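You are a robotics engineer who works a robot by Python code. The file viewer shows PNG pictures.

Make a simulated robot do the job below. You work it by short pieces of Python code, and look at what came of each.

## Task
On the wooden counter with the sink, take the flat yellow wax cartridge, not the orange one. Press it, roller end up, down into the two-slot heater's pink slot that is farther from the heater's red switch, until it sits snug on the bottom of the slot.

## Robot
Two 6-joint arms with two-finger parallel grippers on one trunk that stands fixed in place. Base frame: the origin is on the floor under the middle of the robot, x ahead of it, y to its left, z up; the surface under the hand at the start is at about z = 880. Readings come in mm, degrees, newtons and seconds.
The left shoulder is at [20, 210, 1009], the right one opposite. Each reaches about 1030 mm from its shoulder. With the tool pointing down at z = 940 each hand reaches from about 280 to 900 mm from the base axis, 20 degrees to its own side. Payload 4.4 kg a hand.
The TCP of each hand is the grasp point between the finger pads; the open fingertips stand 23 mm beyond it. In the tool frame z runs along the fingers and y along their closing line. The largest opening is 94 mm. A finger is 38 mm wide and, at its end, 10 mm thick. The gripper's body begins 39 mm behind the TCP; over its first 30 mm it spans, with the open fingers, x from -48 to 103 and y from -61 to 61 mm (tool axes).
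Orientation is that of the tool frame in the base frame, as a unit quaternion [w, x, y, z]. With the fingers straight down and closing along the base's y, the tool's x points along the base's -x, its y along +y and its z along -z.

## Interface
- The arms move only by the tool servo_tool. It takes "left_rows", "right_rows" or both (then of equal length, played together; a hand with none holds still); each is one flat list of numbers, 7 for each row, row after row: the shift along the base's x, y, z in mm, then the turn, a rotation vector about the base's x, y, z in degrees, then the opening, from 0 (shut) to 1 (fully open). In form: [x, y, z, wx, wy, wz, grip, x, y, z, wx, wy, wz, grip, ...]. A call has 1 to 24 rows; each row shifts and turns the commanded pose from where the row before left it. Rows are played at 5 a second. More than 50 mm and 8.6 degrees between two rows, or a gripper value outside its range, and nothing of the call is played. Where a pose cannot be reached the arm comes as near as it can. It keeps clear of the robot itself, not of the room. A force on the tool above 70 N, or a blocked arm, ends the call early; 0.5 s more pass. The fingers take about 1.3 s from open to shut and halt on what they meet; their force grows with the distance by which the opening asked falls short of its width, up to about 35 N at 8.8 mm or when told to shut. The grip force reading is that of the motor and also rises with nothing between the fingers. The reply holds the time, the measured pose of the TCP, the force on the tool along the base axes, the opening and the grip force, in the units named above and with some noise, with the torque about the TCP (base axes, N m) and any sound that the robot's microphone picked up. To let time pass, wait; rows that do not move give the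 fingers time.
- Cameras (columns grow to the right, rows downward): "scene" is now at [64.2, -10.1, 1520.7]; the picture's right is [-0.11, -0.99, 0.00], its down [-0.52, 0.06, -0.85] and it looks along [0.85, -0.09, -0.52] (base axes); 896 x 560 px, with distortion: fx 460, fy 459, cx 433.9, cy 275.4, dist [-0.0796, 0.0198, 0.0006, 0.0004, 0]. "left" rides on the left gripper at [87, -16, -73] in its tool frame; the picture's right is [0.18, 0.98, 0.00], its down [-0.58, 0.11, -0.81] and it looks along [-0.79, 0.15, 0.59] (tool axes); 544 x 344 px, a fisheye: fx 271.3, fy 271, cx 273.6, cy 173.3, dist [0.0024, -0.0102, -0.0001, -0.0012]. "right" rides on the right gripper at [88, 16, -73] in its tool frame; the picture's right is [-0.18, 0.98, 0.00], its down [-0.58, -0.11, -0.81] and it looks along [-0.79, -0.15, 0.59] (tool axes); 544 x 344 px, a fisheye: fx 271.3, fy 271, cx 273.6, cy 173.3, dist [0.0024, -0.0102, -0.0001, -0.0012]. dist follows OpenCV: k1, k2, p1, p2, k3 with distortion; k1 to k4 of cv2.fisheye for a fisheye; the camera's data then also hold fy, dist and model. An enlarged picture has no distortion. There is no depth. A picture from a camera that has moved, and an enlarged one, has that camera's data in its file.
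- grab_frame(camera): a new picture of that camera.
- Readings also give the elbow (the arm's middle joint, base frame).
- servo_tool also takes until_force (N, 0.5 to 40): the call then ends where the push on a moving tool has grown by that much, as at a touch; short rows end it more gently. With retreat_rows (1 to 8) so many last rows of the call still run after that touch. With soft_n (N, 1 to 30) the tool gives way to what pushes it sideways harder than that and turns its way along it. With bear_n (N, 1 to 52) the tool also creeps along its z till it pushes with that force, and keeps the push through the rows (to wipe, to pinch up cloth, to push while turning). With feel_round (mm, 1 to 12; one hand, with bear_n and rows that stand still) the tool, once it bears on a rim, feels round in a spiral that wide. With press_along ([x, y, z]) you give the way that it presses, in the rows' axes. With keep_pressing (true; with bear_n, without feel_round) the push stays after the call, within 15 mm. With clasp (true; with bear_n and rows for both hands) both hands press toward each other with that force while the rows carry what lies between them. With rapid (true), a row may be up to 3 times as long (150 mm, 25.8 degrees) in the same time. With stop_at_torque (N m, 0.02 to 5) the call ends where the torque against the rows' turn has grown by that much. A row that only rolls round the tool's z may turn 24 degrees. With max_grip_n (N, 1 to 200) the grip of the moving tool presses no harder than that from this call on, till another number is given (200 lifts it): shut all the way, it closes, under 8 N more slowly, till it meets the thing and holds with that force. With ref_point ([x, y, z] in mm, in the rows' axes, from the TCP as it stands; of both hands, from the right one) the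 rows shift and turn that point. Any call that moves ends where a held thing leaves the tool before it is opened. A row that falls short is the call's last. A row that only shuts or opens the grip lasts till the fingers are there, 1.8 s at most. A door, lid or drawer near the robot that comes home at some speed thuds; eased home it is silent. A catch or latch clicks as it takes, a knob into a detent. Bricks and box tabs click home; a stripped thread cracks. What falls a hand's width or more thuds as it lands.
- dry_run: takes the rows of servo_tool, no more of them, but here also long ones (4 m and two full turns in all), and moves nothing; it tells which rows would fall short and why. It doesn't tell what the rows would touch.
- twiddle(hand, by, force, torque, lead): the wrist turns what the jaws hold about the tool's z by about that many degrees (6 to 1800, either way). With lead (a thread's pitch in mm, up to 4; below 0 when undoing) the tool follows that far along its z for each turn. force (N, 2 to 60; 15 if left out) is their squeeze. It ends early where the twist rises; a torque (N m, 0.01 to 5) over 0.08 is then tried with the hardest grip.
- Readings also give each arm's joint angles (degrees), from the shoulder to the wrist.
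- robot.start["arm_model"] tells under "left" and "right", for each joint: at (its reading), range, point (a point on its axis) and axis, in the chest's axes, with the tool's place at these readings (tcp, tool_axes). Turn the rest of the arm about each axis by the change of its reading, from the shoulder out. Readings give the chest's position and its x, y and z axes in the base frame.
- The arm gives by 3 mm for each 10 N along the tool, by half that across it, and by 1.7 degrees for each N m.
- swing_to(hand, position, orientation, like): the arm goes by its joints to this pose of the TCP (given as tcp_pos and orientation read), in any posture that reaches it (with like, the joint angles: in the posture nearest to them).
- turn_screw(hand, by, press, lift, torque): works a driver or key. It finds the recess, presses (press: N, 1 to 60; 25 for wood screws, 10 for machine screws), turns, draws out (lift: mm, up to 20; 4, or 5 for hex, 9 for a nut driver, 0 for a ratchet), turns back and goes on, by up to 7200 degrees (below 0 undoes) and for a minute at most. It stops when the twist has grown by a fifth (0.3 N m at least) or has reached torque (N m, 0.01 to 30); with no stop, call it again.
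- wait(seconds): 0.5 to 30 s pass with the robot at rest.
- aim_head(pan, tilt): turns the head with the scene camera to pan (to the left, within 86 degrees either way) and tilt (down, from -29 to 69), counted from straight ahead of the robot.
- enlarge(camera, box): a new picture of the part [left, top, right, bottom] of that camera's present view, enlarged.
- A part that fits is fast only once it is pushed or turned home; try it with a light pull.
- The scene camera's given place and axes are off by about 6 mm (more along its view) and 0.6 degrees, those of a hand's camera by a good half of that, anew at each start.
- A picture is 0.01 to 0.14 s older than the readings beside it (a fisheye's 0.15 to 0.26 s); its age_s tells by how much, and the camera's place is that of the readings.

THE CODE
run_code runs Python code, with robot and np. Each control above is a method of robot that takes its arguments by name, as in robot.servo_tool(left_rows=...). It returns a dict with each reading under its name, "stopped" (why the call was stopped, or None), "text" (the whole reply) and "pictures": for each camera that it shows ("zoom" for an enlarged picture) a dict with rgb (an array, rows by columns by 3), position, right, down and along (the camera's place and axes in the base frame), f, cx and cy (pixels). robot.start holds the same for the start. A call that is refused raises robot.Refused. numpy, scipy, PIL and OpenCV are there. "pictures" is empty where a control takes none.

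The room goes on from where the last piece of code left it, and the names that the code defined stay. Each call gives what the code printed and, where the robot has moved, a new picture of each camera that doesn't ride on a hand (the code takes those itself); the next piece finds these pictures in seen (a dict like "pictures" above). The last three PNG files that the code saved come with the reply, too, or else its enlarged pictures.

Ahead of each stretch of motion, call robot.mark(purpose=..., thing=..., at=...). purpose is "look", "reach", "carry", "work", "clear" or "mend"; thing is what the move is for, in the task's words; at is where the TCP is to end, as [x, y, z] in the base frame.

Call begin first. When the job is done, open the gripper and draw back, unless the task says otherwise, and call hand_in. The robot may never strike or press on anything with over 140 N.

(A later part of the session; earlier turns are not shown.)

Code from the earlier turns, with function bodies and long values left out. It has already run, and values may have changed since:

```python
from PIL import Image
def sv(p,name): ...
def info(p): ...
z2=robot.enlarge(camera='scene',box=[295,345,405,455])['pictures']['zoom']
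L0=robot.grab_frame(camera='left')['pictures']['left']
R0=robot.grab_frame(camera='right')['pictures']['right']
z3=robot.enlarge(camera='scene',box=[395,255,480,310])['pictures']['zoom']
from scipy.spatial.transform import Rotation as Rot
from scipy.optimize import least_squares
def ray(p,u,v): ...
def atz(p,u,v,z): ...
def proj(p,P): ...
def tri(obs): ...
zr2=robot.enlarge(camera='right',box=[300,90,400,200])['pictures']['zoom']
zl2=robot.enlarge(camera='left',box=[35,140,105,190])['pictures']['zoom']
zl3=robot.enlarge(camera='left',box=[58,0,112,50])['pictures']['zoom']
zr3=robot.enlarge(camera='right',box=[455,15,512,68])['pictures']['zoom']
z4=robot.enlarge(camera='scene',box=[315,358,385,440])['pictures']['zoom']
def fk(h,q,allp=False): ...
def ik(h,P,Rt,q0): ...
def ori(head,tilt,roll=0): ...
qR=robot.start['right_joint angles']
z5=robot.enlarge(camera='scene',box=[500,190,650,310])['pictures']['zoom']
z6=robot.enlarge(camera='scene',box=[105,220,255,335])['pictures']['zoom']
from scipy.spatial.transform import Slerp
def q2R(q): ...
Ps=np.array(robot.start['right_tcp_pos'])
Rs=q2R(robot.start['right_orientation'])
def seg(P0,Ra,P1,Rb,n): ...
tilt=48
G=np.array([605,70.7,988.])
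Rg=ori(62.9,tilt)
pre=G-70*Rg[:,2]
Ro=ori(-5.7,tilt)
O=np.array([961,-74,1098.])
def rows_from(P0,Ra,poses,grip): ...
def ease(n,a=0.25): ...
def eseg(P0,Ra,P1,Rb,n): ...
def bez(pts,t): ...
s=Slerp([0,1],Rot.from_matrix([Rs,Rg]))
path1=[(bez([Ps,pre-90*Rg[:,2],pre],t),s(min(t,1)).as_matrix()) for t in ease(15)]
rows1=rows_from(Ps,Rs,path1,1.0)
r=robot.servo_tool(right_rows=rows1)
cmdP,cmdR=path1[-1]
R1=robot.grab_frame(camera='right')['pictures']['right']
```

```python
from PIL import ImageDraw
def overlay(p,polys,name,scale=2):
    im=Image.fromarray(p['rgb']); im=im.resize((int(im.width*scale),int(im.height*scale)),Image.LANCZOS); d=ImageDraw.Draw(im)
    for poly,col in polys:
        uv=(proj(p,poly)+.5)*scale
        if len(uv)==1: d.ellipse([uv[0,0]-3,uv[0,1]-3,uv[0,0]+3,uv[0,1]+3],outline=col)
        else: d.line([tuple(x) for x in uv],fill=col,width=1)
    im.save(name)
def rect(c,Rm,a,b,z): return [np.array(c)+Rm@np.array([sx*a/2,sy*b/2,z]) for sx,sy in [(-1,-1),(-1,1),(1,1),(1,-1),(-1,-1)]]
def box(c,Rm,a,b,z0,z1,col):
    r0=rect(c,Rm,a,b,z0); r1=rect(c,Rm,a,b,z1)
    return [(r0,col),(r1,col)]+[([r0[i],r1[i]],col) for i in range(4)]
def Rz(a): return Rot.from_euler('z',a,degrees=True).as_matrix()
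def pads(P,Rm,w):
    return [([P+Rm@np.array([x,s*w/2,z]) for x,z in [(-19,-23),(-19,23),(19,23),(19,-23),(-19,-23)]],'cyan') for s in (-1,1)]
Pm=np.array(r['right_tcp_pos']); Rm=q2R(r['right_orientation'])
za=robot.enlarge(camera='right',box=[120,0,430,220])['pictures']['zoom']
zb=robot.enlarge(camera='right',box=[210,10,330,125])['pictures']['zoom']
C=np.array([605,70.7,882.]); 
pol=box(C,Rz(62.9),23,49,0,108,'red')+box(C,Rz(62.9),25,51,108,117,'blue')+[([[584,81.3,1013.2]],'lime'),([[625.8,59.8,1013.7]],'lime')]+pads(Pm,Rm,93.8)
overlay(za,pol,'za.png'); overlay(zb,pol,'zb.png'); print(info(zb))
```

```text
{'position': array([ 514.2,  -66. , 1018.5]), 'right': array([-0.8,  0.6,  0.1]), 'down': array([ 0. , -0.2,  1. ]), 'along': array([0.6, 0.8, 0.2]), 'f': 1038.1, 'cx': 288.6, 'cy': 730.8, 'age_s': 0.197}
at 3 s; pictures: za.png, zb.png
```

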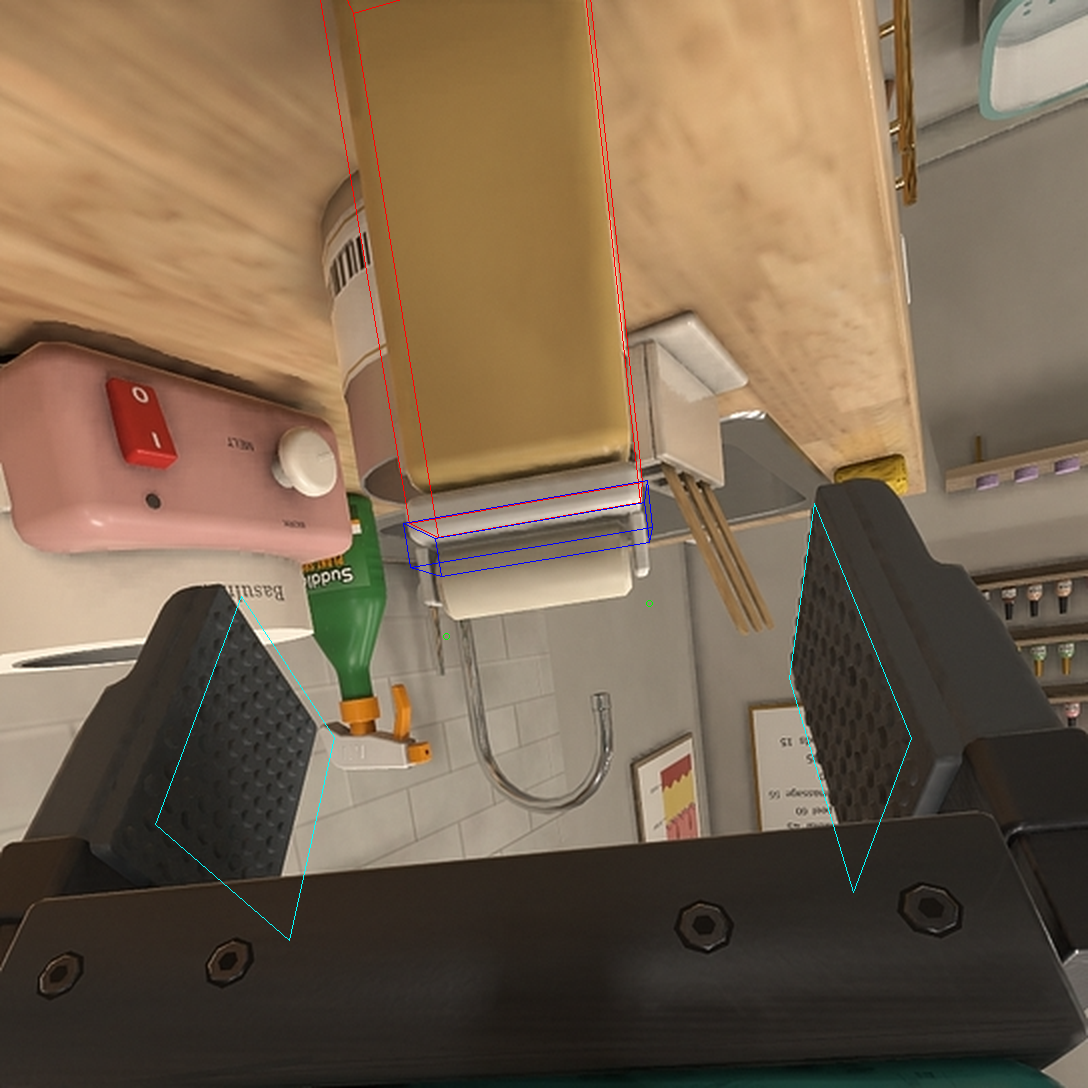

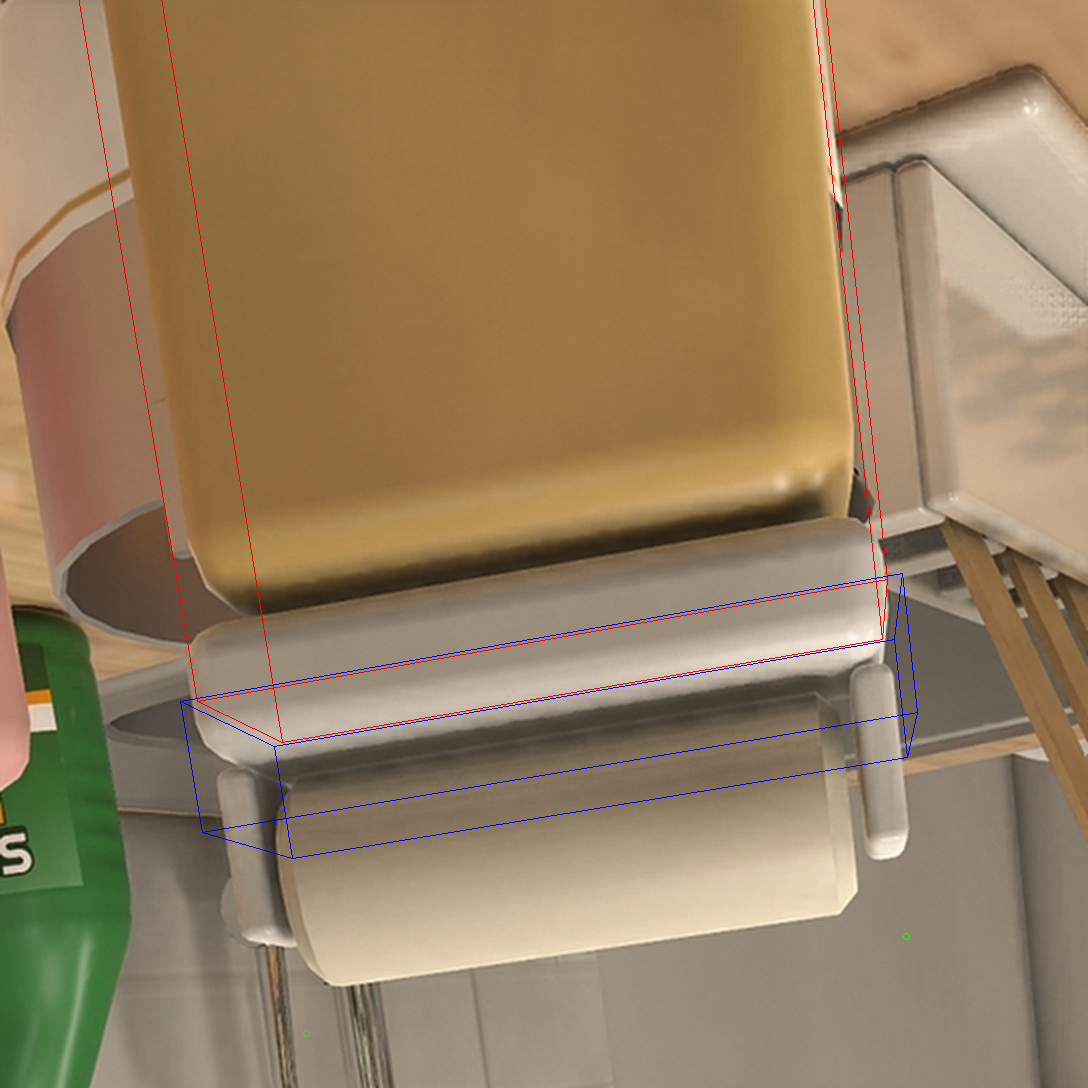

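```python
z7=robot.enlarge(camera='scene',box=[275,300,375,362])['pictures']['zoom']; sv(z7,'z7.png')
z8=robot.enlarge(camera='scene',box=[320,355,420,425])['pictures']['zoom']; overlay(z8,pads(Pm,Rm,93.8),'z8.png',1)
Image.fromarray(R0['rgb'][85:145,425:505]).resize((800,600),Image.BICUBIC).save('r0c.png')
```

```text
at 3 s; pictures: z7.png, z8.png, r0c.png
```

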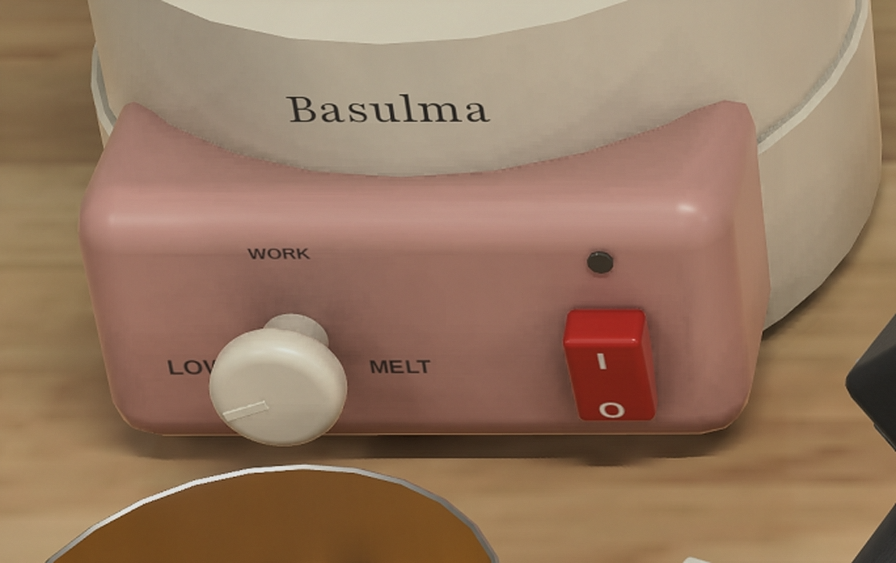

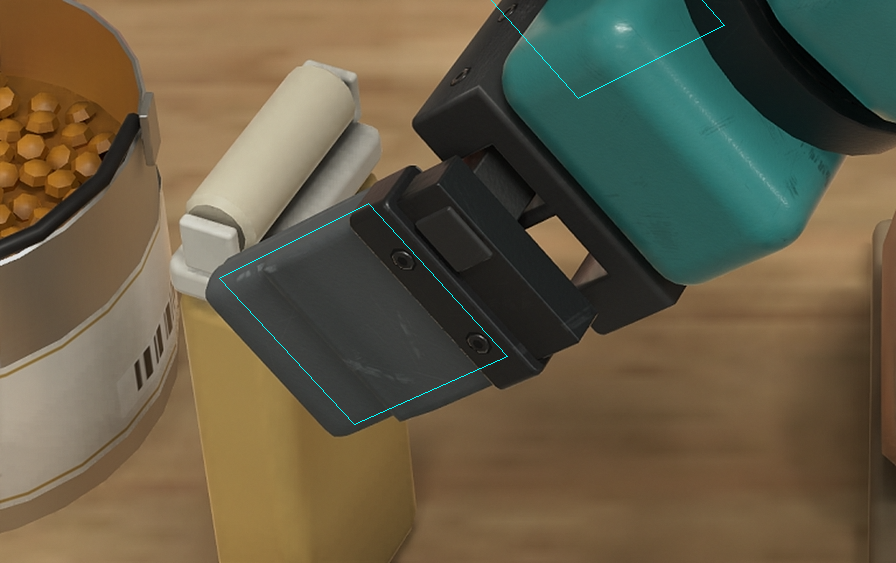

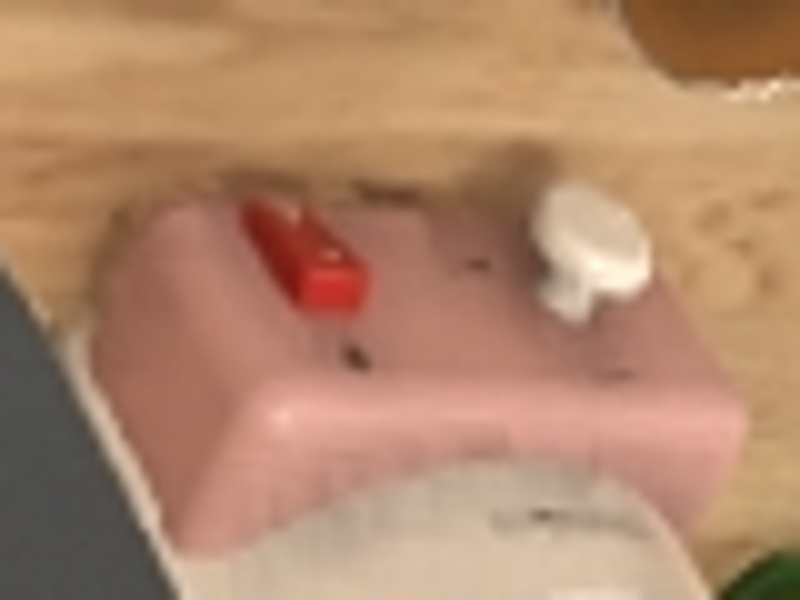

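```python
def adj(p,x):
    B=np.array([p['right'],p['down'],p['along']]).T
    B2=B@Rot.from_rotvec(np.radians(x[3:6])).as_matrix()
    q=dict(p); q['position']=np.array(p['position'])+B@x[:3]; q['right'],q['down'],q['along']=B2.T
    return q
h=lambda u,v:(u/2-.5,v/2-.5)
rc=lambda u,v:(425+u/10-.5,85+v/10-.5)
S,L,Rr_='S','L','R'
W={
'near':[(S,z4,378,170),(L,zl3,212,156),(Rr_,zr3,420,266),(Rr_,zb,*h(886,847))],
'far':[(S,z4,483,36),(L,zl3,229,402),(Rr_,zr3,232,431),(Rr_,zb,*h(278,936))],
'lampL':[(S,z3,358,513),(L,zl2,346,171)],
'lampR':[(S,z3,449,513),(L,zl2,290,162)],
'RFR':[(S,z3,778,210),(L,zl2,25,291),(Rr_,zr2,155,474)],
'RFL':[(S,z3,485,211),(L,zl2,222,317),(Rr_,zr2,297,465)],
'LFR':[(S,z3,412,211),(L,zl2,266,323),(Rr_,zr2,331,464)],
'LFL':[(S,z3,124,211),(L,zl2,446,347),(Rr_,R1,*h(56,288))],
'swI':[(S,z3,674,436),(L,zl2,152,179),(Rr_,zr2,194,361)],
'plamp':[(S,z7,600,262),(Rr_,R0,*rc(356,357)),(Rr_,za,*h(153,500))],
'pI':[(S,z7,602,361),(Rr_,R0,*rc(334,256)),(Rr_,za,*h(156,440))],
'pO':[(S,z7,611,410),(Rr_,R0,*rc(295,215)),(Rr_,za,*h(141,395))],
'melt':[(S,z7,400,367),(Rr_,R0,*rc(475,264)),(Rr_,za,*h(241,444))],
'work':[(S,z7,279,254),(Rr_,R0,*rc(617,373)),(Rr_,za,*h(294,524))],
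}
PL=np.array(robot.start['left_tcp_pos']); RL=q2R(robot.start['left_orientation'])
# bolts: (tcp pose, index -2..2, obs)
B_=[((Pm,Rm),-2,(Rr_,za,*h(60,975))),((Pm,Rm),-1,(Rr_,za,*h(229,962))),((Pm,Rm),1,(Rr_,za,*h(704,926))),((Pm,Rm),2,(Rr_,za,*h(930,909))),
((Ps,Rs),2,(S,z5,343,299)),((Ps,Rs),1,(S,z5,413,296)),((PL,RL),-2,(S,z6,565,303)),((PL,RL),-1,(S,z6,494,307)),
((PL,RL),-2,(L,L0,*h(271,480))),((PL,RL),-1,(L,L0,*h(415,499))),((PL,RL),1,(L,L0,*h(751,515))),((PL,RL),2,(L,L0,*h(849,511)))]
def solveBA(W,B_):
    names=list(W); X0=np.r_[np.zeros(18),[20,-48,22,41],np.concatenate([tri([o[1:] for o in W[n]])[0] for n in names])]
    def res(X):
        cs={S:X[:6],L:X[6:12],Rr_:X[12:18]}; out=[X[:6]/[4,4,6,.4,.4,.4],X[6:12]/[2,2,3,.25,.25,.25],X[12:18]/[2,2,3,.25,.25,.25]]
        def e(P,o,s0):
            c,p,u,v=o; oo,d=ray(adj(p,cs[c]),u,v); D=np.linalg.norm(P-oo)
            return np.cross(P-oo,d)/np.hypot(s0,D*np.hypot(0.001,0.7/p['f']))
        for i,n in enumerate(names):
            for o in W[n]: out.append(e(X[22+3*i:25+3*i],o,.4))
        bx,bz,y1,y2=X[18:22]
        for (P,Rt),k,o in B_:
            out.append(e(P+Rt@np.array([bx,np.sign(k)*(y1 if abs(k)==1 else y2),bz]),o,.6 if o[0]==S else .25))
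        return np.concatenate(out)
    s=least_squares(res,X0,loss='soft_l1'); X=s.x
    print('cost',s.cost,'max',np.abs(s.fun).max()); print(np.round(X[:18].reshape(3,6),2).tolist(),X[18:22])
    pts={n:X[22+3*i:25+3*i] for i,n in enumerate(names)}
    cs={S:X[:6],L:X[6:12],Rr_:X[12:18]}
    for n in names: print(n,pts[n],np.array([np.linalg.norm(np.cross(pts[n]-ray(adj(o[1],cs[o[0]]),*o[2:])[0],ray(adj(o[1],cs[o[0]]),*o[2:])[1])) for o in W[n]]))
    return cs,pts
cs,pts=solveBA(W,B_)
d=pts['far']-pts['near']; print(np.degrees(np.arctan2(d[1],d[0])),(pts['far']+pts['near'])/2)
print(tri([(adj(z2,cs[S]),465,477),(adj(zr3,cs[Rr_]),122,141)]),tri([(adj(z2,cs[S]),530,386),(adj(zr3,cs[Rr_]),8,274)]))
```

```text
cost 17.099011446533748 max 3.3214126759917506
[[-2.56, 1.59, -5.6, 0.09, 0.05, -0.43], [0.7, -1.02, 0.67, -0.15, -0.09, 0.06], [1.22, 4.77, 2.02, 0.14, 0.03, -0.29]] [ 27.4 -51.6  20.9  38. ]
near [ 585.2   82.7 1011.2] [0.8 0.  1.3 0.1]
far [ 627.3   60.8 1011.2] [0.7 0.3 2.3 0.4]
lampL [903.8 -86.6 922.5] [0.2 0.1]
lampR [ 901.8 -106.6  922.7] [0.1 0.1]
RFR [ 926.6 -181.9  983. ] [1.  0.1 0.5]
RFL [ 933.  -117.4  982. ] [0.5 0.2 0.1]
LFR [ 934.4 -102.   982.1] [0.9 0.2 0.3]
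LFL [940.2 -37.9 982.1] [0.7 0.5 4.2]
swI [ 911.2 -157.5  932.6] [1.1 0.1 0.4]
plamp [803.7  98.8 945.3] [0.5 2.  0.3]
pI [793.4  99.7 925.3] [0.2 1.3 0.3]
pO [796.8  99.6 908. ] [0.2 1.2 0.4]
melt [806.5 147.4 916.5] [0.3 1.4 0.1]
work [809.4 170.5 949.1] [0.4 2.  0.4]
-27.43991880437195 [ 606.3   71.8 1011.2]
(array([581.5,  72.9, 882.3]), [0.9568679820706137, 0.9568679820706173]) (array([621.2,  52.6, 879.6]), [1.5577903829054518, 1.5577903829053548])
at 3 s; pictures: none, as the robot has not moved
```

```python
C=np.array([606.3,71.8,880.]); hd=62.6
pol=box(C,Rz(hd),23,48,0,108,'red')+box(C,Rz(hd),25,50,108,117,'blue')+pads(Pm,Rm,93.8)
overlay(adj(za,cs[Rr_]),pol,'za.png'); overlay(adj(z4,cs[S]),pol,'z4o.png',1.5); overlay(adj(zl3,cs[L]),pol,'zl3o.png',1.5)
```

```text
at 3 s; pictures: za.png, z4o.png, zl3o.png
```

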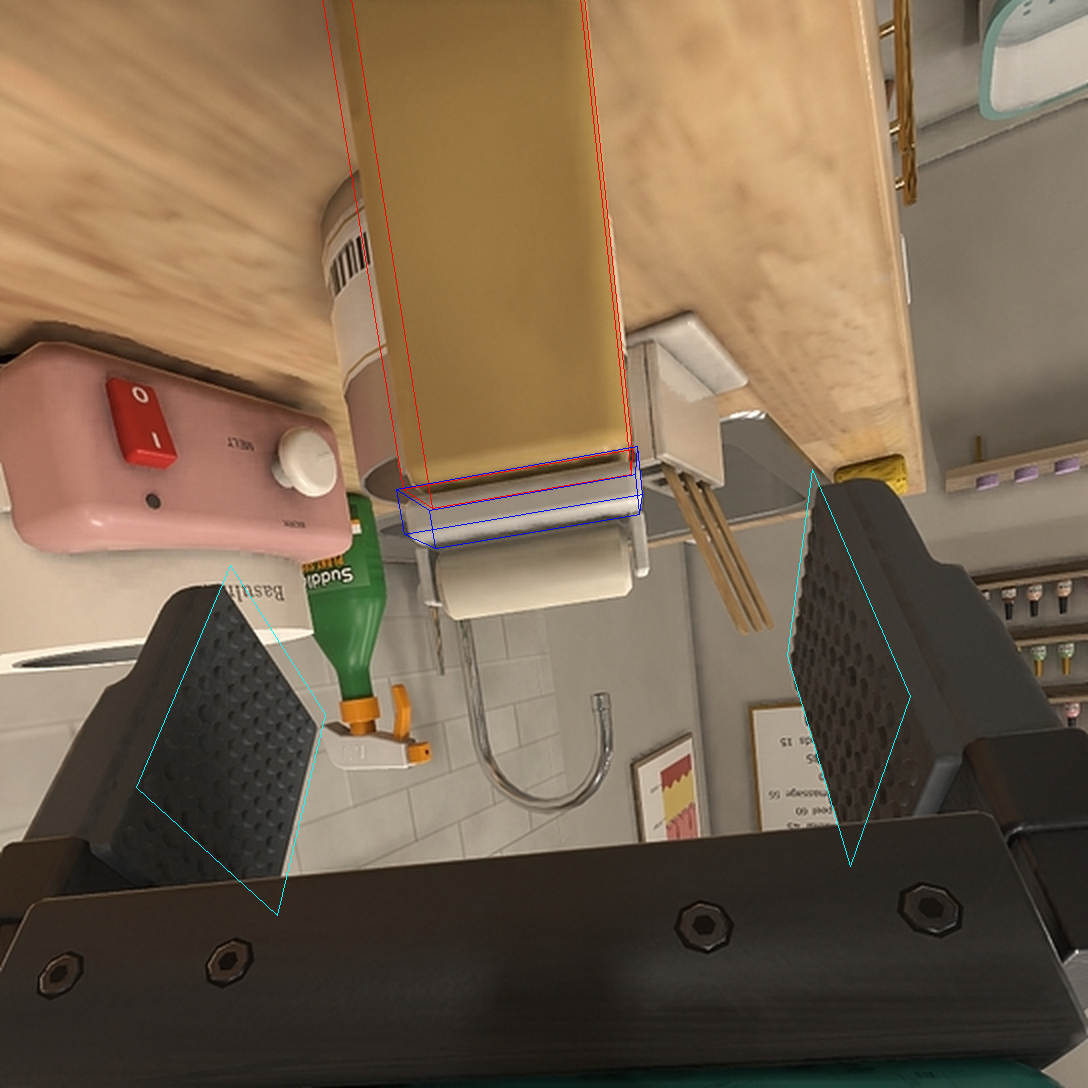

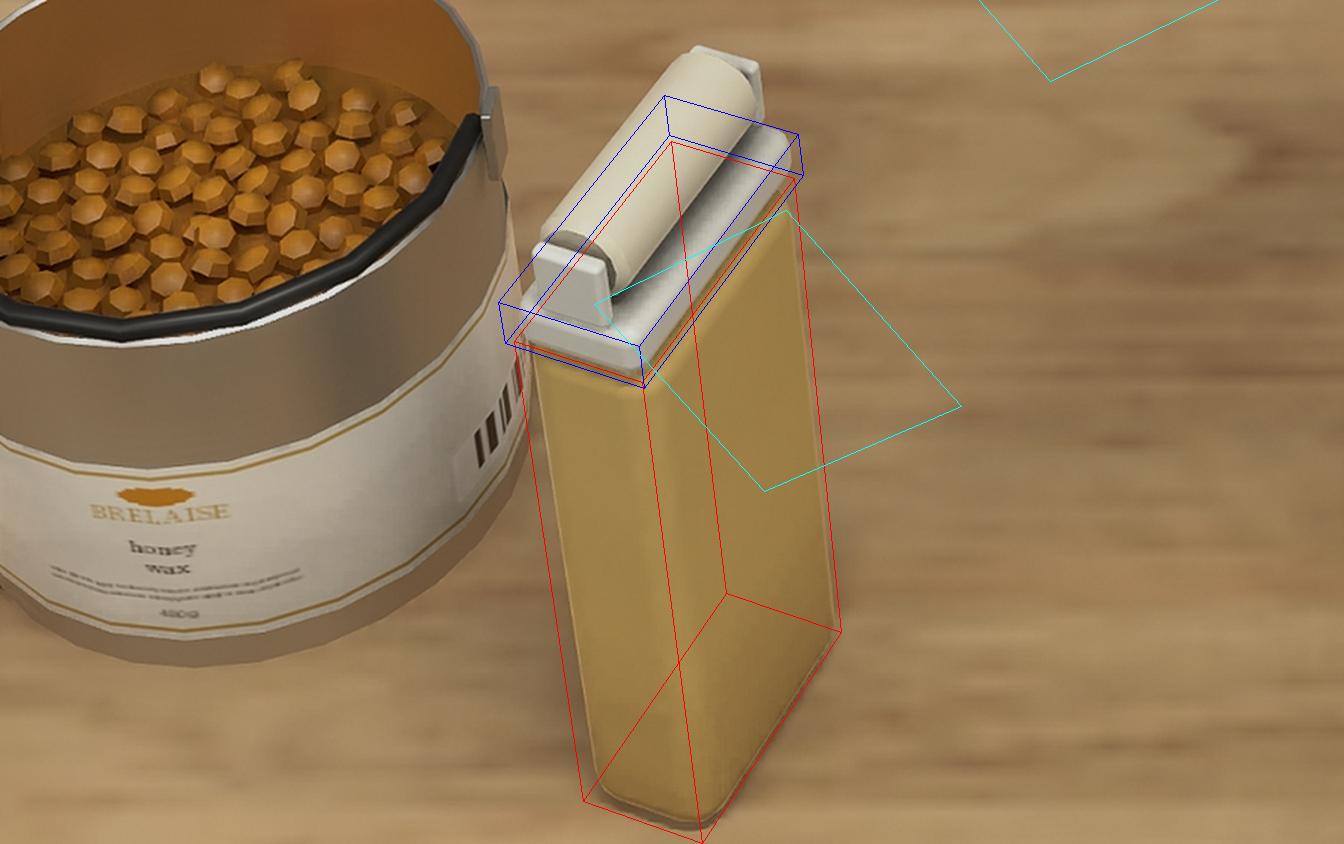

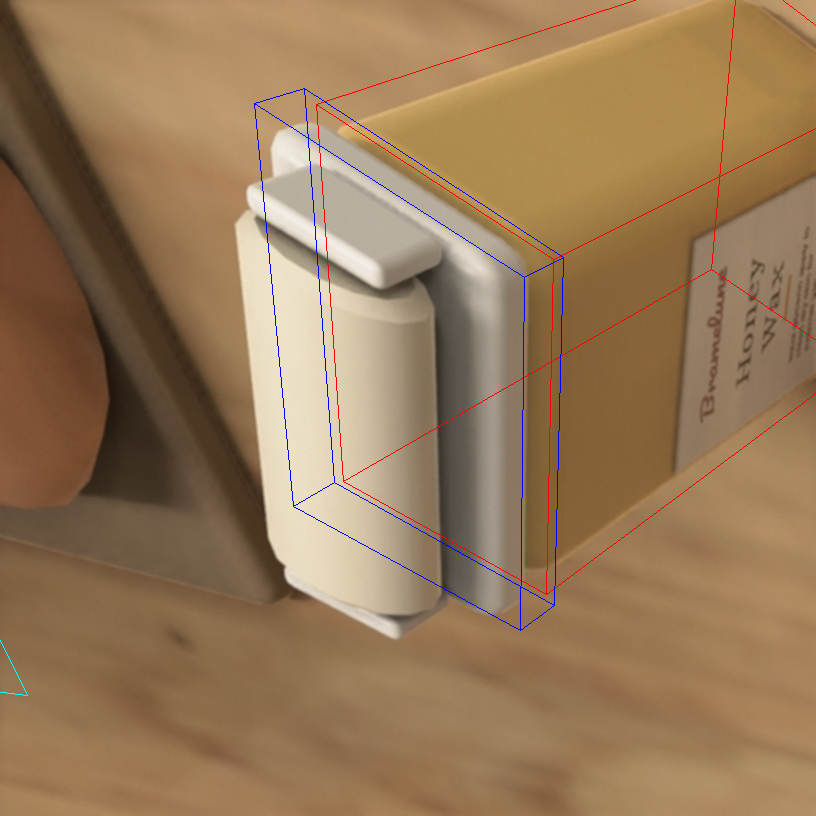

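```python
G=np.array([606.2,71.7,989.]); Rg=ori(62.6,48.5); Ro=ori(-5.6,48.5); O=np.array([960,-73,1101.])
dr=robot.dry_run(right_rows=rows_from(cmdP,cmdR,[(G,Rg),(G+[0,0,140],Rg)]+seg(G+[0,0,140],Rg,O,Ro,10)+[(O-[0,0,80],Ro)],1.0)); print(dr['text'])
if 'every row is in reach' in dr['text']:
    path=eseg(cmdP,cmdR,G,Rg,6)
    r=robot.servo_tool(right_rows=rows_from(cmdP,cmdR,path+[(G,Rg)],[.95,.9,.85,.8,.75,.7,0])); cmdP,cmdR=G,Rg
    def show(r): print('\n'.join(l for l in r['text'].split('\n') if not l.startswith(('left','chest','head'))),r['stopped'])
    show(r)
    Pm=np.array(r['right_tcp_pos']); Rm=q2R(r['right_orientation'])
    zc=robot.enlarge(camera='right',box=[170,0,380,220])['pictures']['zoom']
    zd=robot.enlarge(camera='scene',box=[315,358,385,440])['pictures']['zoom']
    pol=box(C,Rz(hd),23,48,0,108,'red')+box(C,Rz(hd),25,50,108,117,'blue')
    overlay(adj(zc,cs[Rr_]),pol,'zc.png',1.5); overlay(adj(zd,cs[S]),pol,'zd.png',1.5)
```

```text
every row is in reach
t: 6.0
right_tcp_pos: [606.2, 71.4, 987.4]
right_orientation: [0.348, -0.476, 0.779, 0.212]
right_ft_force: [-0.6, 0.5, 0.5]
right_torque: [0.03, 0.01, 0.02]
right_grip_width: 49.8
right_finger_force: 35.2
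right_joint angles: [-24.0, 40.2, 0.0, 100.7, 52.0, 16.3, -90.2]
right_elbow: [324.4, -194.7, 1367.5]
right joints allow a turn about the tool's z of: [260.0, -80.0] None
at 6 s; pictures: scene, zc.png, zd.png
```

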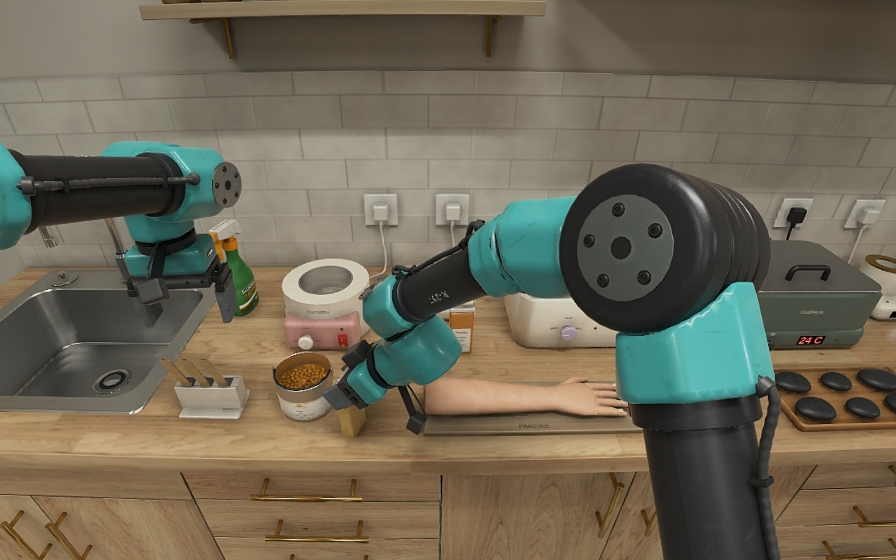

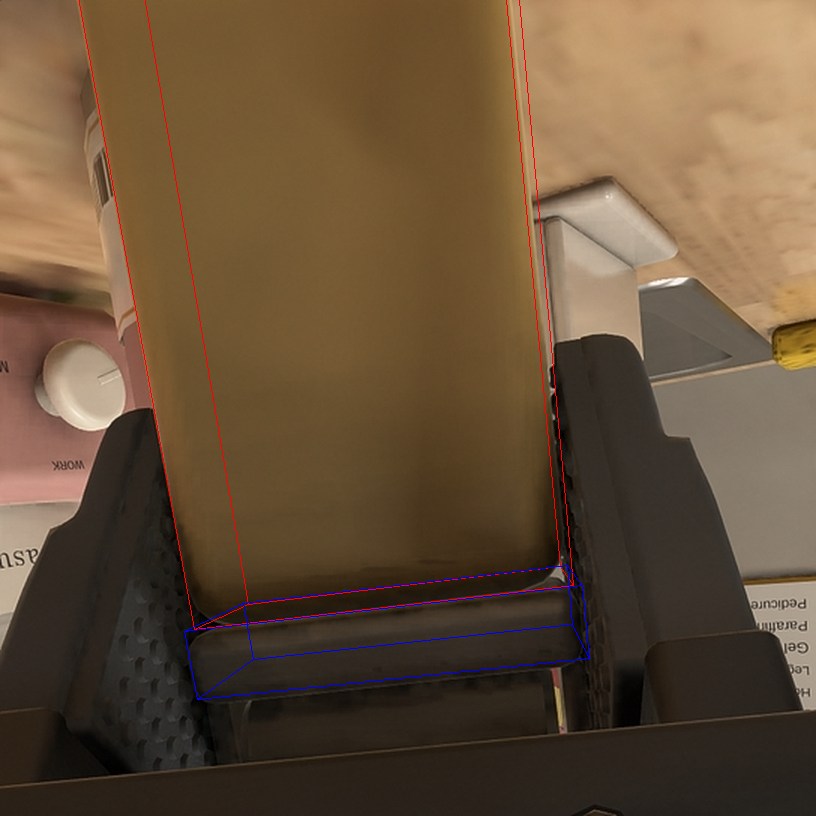

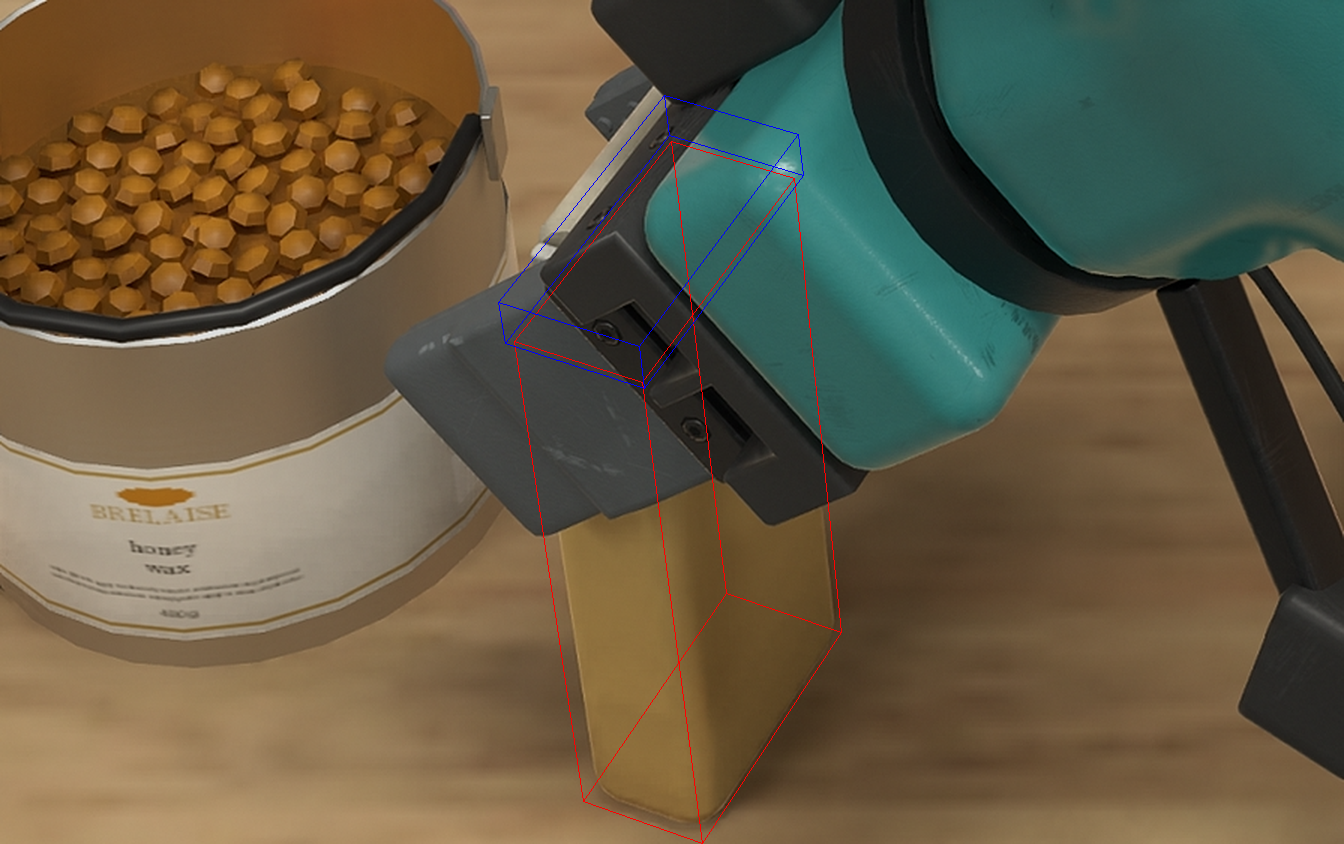

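```python
tC=Rm.T@(C-Pm); RC=Rm.T@Rz(hd); print(tC); zc0=zc; Pg,Rgm=Pm,Rm
z3a=adj(z3,cs[S]); 
for n,uv in dict(inFL=(149,192),inFR=(389,191),inBL=(149,120),inBR=(390,118),oBL=(140,105),oBR=(395,105),oFL=(124,211),oFR=(412,209),RinFL=(508,191),RinFR=(750,190),RoBL=(500,104),RoBR=(750,104)).items(): print(n,atz(z3a,*uv,983))
SC=np.array([959.3,-72.6,983.]); sh=-5.6
SC2=SC+Rz(sh)@[0,-79.5,0]
pol=[]
for c in (SC,SC2): pol+=box(c,Rz(sh),46,69.5,-60,0,'blue')+[(rect(c,Rz(sh),28,53,0),'lime')]
overlay(z3a,pol,'a.png',1.5); overlay(adj(zl2,cs[L]),pol,'b.png',2);overlay(adj(zr2,cs[Rr_]),pol,'c.png',2)
```

```text
[79.7  0.2 72. ]
inFL [945.3 -44.1 983. ]
inFR [940.8 -96.9 983. ]
inBL [976.6 -45.8 983. ]
inBR [ 972.5 -100.2  983. ]
oBL [983.5 -44.1 983. ]
oBR [ 978.2 -101.9  983. ]
oFL [937.8 -38.2 983. ]
oFR [ 932.8 -101.1  983. ]
RinFL [ 938.4 -123.   983. ]
RinFR [ 934.  -176.4  983. ]
RoBL [ 976.5 -125.8  983. ]
RoBR [ 971.3 -182.6  983. ]
at 6 s; pictures: a.png, b.png, c.png
```

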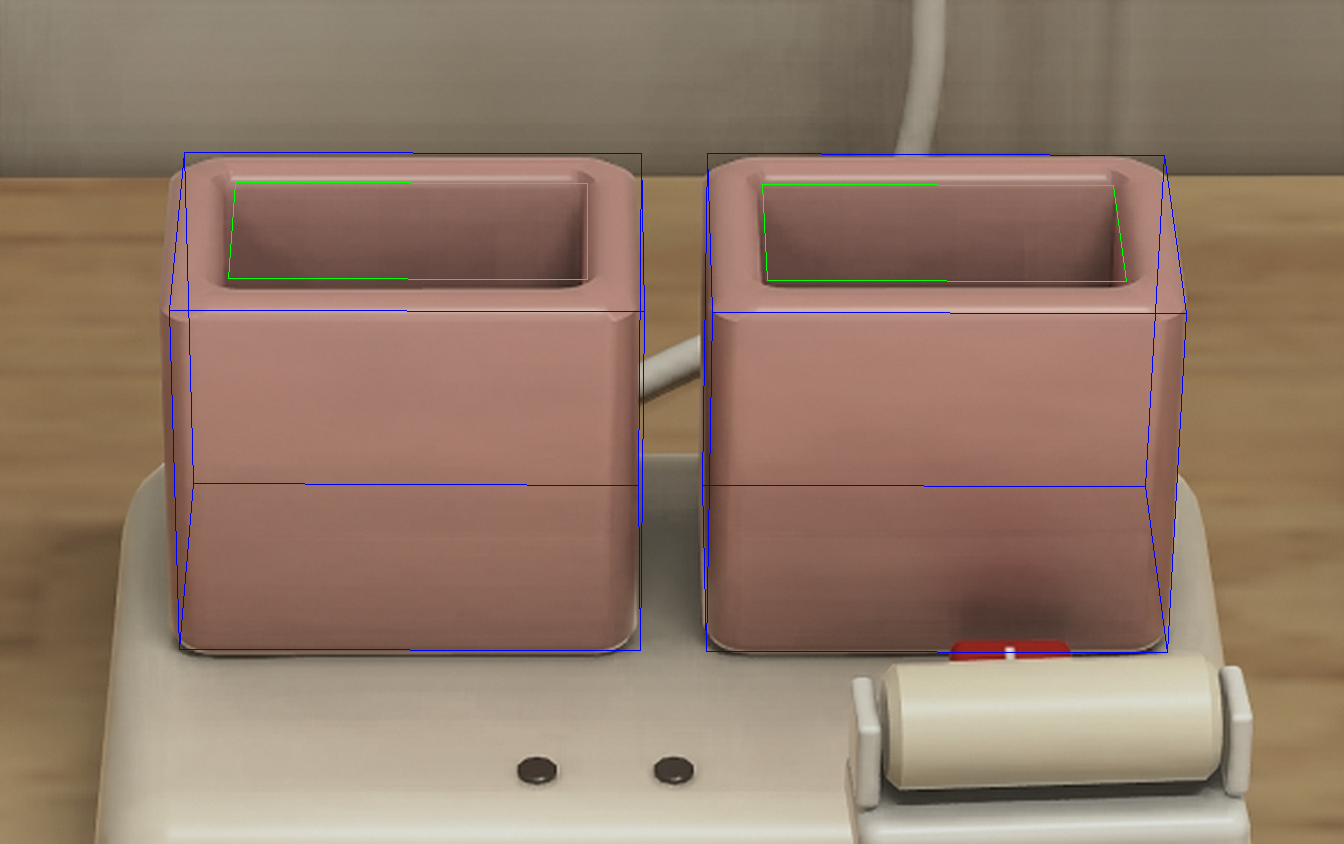

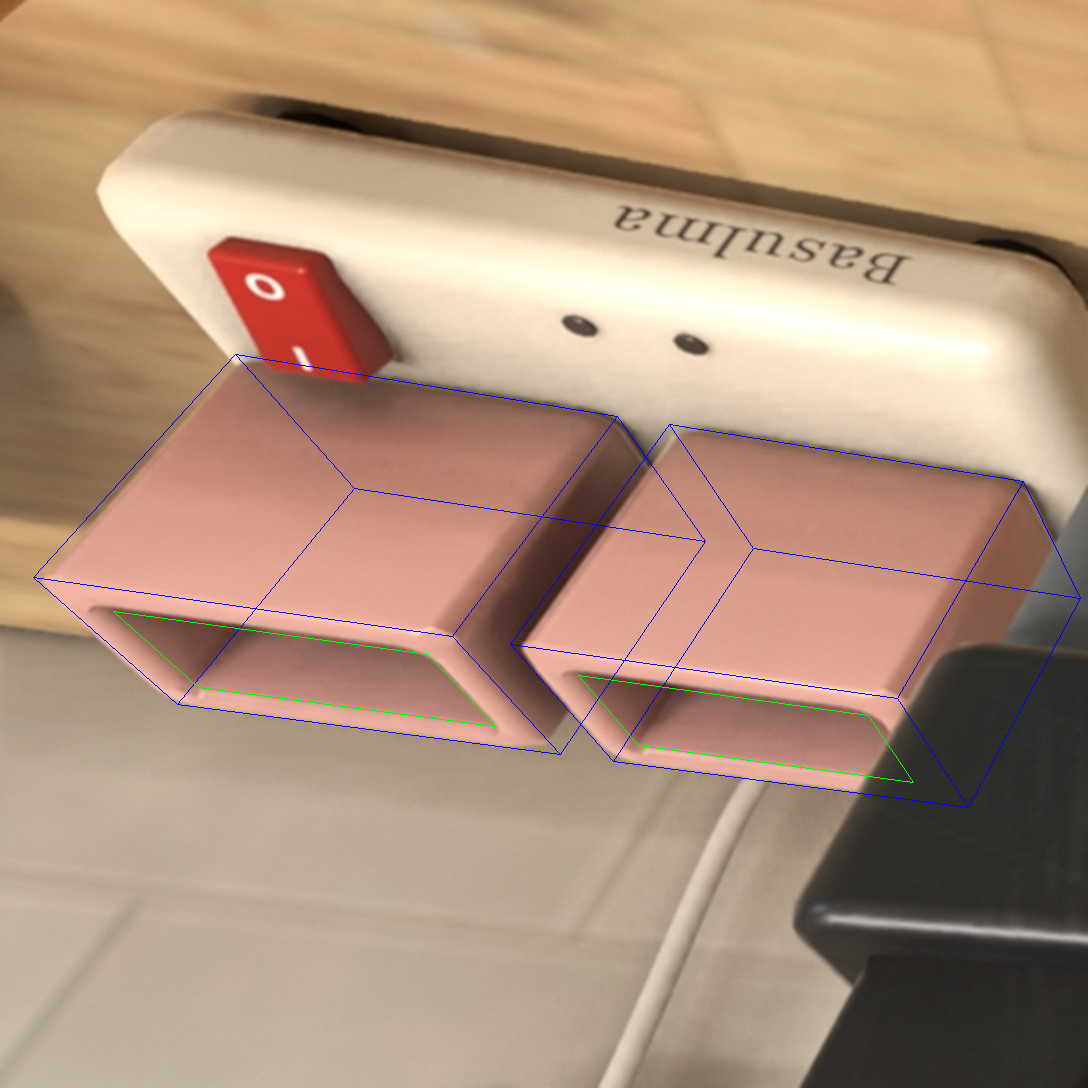

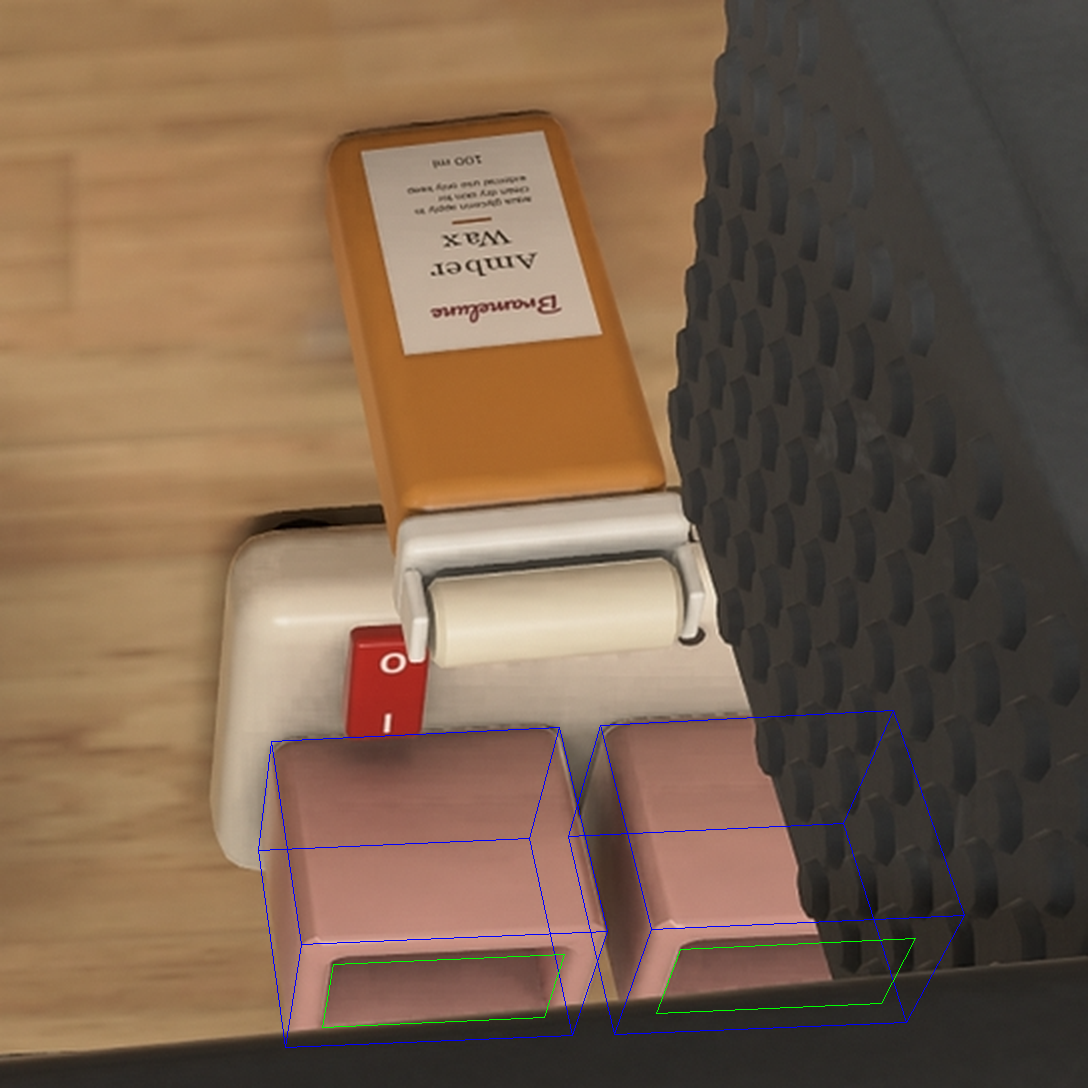

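```python
SC=np.array([958.8,-71.8,983.]); sh=-5.3
Ro=Rz(sh)@RC.T; O=SC+[0,0,10]-Ro@tC; print(O)
s=Slerp([0,1],Rot.from_matrix([cmdR,Ro]))
cp=[cmdP,cmdP+[0,0,130],cmdP+[60,-50,165],O+[-110,12,50],O+[-15,0,22],O]
tt=np.linspace(0,1,400); PP=np.array([bez(cp,t) for t in tt]); ll=np.r_[0,np.cumsum(np.linalg.norm(np.diff(PP,axis=0),axis=1))]; ll/=ll[-1]
path2=[]
for e in ease(20,.3):
    t=np.interp(e,ll,tt); a=np.clip((e-.04)/.86,0,1); a=.5*a+.5*a*a*(3-2*a)
    path2.append((bez(cp,t),s(a).as_matrix()))
q=np.array(r['right_joint angles'])
for P,Rr in path2:
    q,er=ik('right',P,Rr,q); print(P,q,round(er,2),'cam',P+Rr@[103,16,-55],'bot',(P+Rr@tC)[2].round())
rows2=rows_from(cmdP,cmdR,path2,0)
print(robot.dry_run(right_rows=rows2)['text'])
```

```text
[ 958.4  -71.9 1100.4]
[606.2  71.7 991.8] [-24.3  39.9   0.  100.5  51.7  16.3 -89.4] 0.0 cam [541.6 -18.1 951.1] bot 884.0
[ 606.4   71.5 1000.3] [-24.7  39.2   0.  100.4  49.5  16.6 -86.8] 0.0 cam [541.8 -18.3 959.6] bot 893.0
[ 607.3   70.9 1014.3] [-25.5  38.1   0.  100.4  45.9  16.5 -82.1] 0.0 cam [541.8 -18.3 973.6] bot 907.0
[ 610.    68.8 1033.7] [-26.7  36.5   0.  100.7  40.3  15.5 -74. ] 0.0 cam [541.5 -18.  993.1] bot 926.0
[ 616.9   64.  1057.6] [-28.   34.7   0.  100.9  31.4  14.1 -62. ] 0.0 cam [ 543.6  -18.8 1017. ] bot 950.0
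[ 631.5   54.7 1083.2] [-29.   33.1   0.  101.1  17.7  12.2 -44.6] 0.0 cam [ 551.7  -21.9 1042.6] bot 976.0
[ 654.2   41.5 1104.3] [-29.   32.4   0.  101.7  -1.9   9.9 -21.4] 0.0 cam [ 566.9  -26.5 1063.8] bot 997.0
[ 681.2   27.1 1118.6] [-27.3  32.4   0.  103.6 -32.1   7.3  11.6] 0.0 cam [ 586.7  -30.6 1078.2] bot 1011.0
[ 710.3   12.6 1127.8] [-24.2  33.2   0.  103.4 -61.8   7.7  43.2] 0.0 cam [ 609.5  -33.4 1087.5] bot 1020.0
[ 740.5   -1.5 1133.3] [-22.7  35.1   0.   99.3 -69.5  11.6  54. ] 0.0 cam [ 634.9  -34.8 1093.1] bot 1026.0
[ 771.4  -15.  1136. ] [-21.9  37.7   0.   94.2 -71.1  16.3  59. ] 0.0 cam [ 662.5  -35.3 1095.9] bot 1029.0
[ 802.8  -27.6 1136.5] [-21.3  40.9   0.   88.  -70.3  21.1  61.3] 0.0 cam [ 692.2  -35.4 1096.4] bot 1029.0
[ 834.4  -39.5 1135. ] [-20.7  44.6   0.   80.9 -68.3  25.8  61.8] 0.0 cam [ 723.6  -35.6 1095. ] bot 1028.0
[ 866.2  -50.3 1131.6] [-20.2  49.    0.   72.6 -65.3  30.4  60.5] 0.0 cam [ 756.3  -36.4 1091.6] bot 1024.0
[ 895.5  -59.1 1126.5] [-19.6  53.7   0.   63.4 -61.7  34.5  57.6] 0.0 cam [ 786.7  -37.8 1086.5] bot 1019.0
[ 919.4  -65.3 1120.5] [-19.1  58.3   0.   54.3 -57.8  37.7  53.4] 0.0 cam [ 811.5  -39.7 1080.6] bot 1013.0
[ 937.6  -69.2 1114.1] [-18.6  62.4   0.   45.8 -53.2  39.8  47.2] 0.0 cam [ 829.7  -43.6 1074.1] bot 1007.0
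[ 950.   -71.2 1107.8] [-18.3  66.1   0.   38.2 -49.6  42.   42.4] 0.0 cam [ 842.1  -45.6 1067.8] bot 1000.0
[ 956.6  -71.8 1102.6] [-18.2  68.7   0.   33.1 -47.4  43.6  39.4] 0.0 cam [ 848.7  -46.2 1062.6] bot 995.0
[ 958.4  -71.9 1100.4] [-18.1  69.5   0.   31.5 -46.9  44.1  38.5] 0.0 cam [ 850.5  -46.3 1060.4] bot 993.0
every row is in reach
at 6 s; pictures: scene
```

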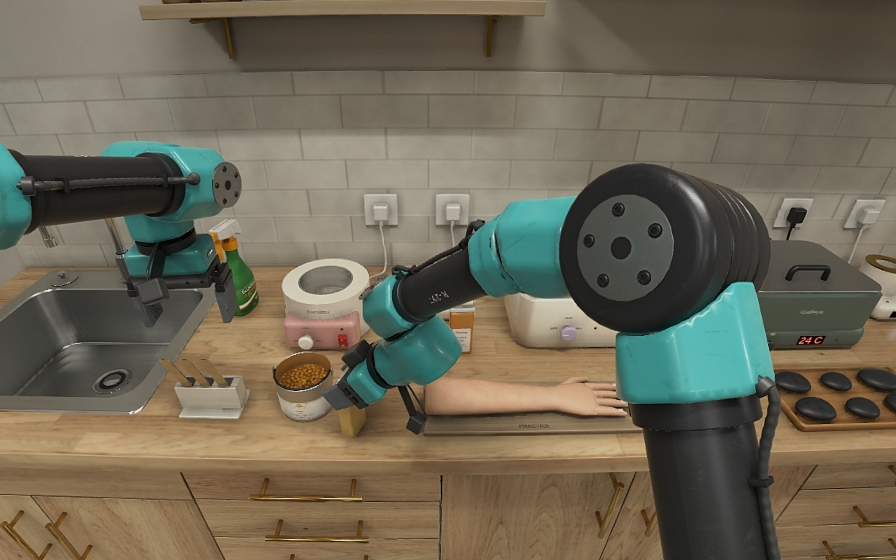

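```python
path2=[]
for e in ease(21,.3):
    t=np.interp(e,ll,tt); a=np.clip((e-.08)/.86,0,1); a=.5*a+.5*a*a*(3-2*a)
    dip=6*np.sin(np.pi*np.clip((e-.03)/.8,0,1))**2
    path2.append((bez(cp,t),s(a).as_matrix()@Rot.from_euler('y',dip,degrees=True).as_matrix()))
q=np.array(r['right_joint angles']); qs=[q]
for P,Rr in path2:
    q,er=ik('right',P,Rr,q); qs.append(q)
qs=np.array(qs); print(qs[:,5].min(),np.abs(np.diff(qs,axis=0)).max(0))
rows2=rows_from(cmdP,cmdR,path2+[path2[-1]],0)
dr=robot.dry_run(right_rows=rows2)['text']; print(dr)
if qs[:,5].min()>12 and 'every row' in dr:
    robot.mark(purpose='carry',thing='yellow wax cartridge',at=[float(x) for x in O])
    r=robot.servo_tool(right_rows=rows2); cmdP,cmdR=path2[-1]; show(r)
    Pm=np.array(r['right_tcp_pos']); Rm=q2R(r['right_orientation'])
    print(Pm+Rm@tC, Rot.from_matrix(Rm@RC).as_euler('xyz',degrees=True))
    zc=robot.enlarge(camera='right',box=[170,0,380,220])['pictures']['zoom']
    ze=robot.enlarge(camera='scene',box=[385,235,470,300])['pictures']['zoom']
    zf=robot.enlarge(camera='left',box=[40,160,100,215])['pictures']['zoom']
    def polys(Pm,Rm): return box(Pm+Rm@tC,Rm@RC,22,48,0,109,'red')+[(rect(SC,Rz(sh),28,53,0),'lime'),(rect(SC,Rz(sh),46,69.5,0),'blue')]
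    pol=polys(Pm,Rm)
    overlay(adj(zc,cs[Rr_]),box(Pm+Rm@tC,Rm@RC,23,48,0,108,'red'),'zc.png',1.5); overlay(adj(ze,cs[S]),pol,'ze.png',1.5); overlay(adj(zf,cs[L]),pol,'zf.png',2)
```

```text
16.3 [ 1.5  4.5  0.   8.6 14.6  4.  17.8]
every row is in reach
t: 10.7
right_tcp_pos: [957.5, -71.5, 1099.7]
right_orientation: [0.405, 0.041, 0.913, -0.017]
right_ft_force: [1.0, 0.0, -1.2]
right_torque: [0.01, 0.0, 0.0]
right_grip_width: 49.8
right_finger_force: 35.2
right_joint angles: [-18.2, 69.3, 0.0, 32.0, -46.7, 44.0, 38.7]
right_elbow: [444.8, -122.4, 1176.1]
right joints allow a turn about the tool's z of: [130.0, -210.0] None
[957.4 -71.1 992.3] [ 0.2  0.3 -5.3]
at 11 s; pictures: scene, zc.png, ze.png, zf.png
```

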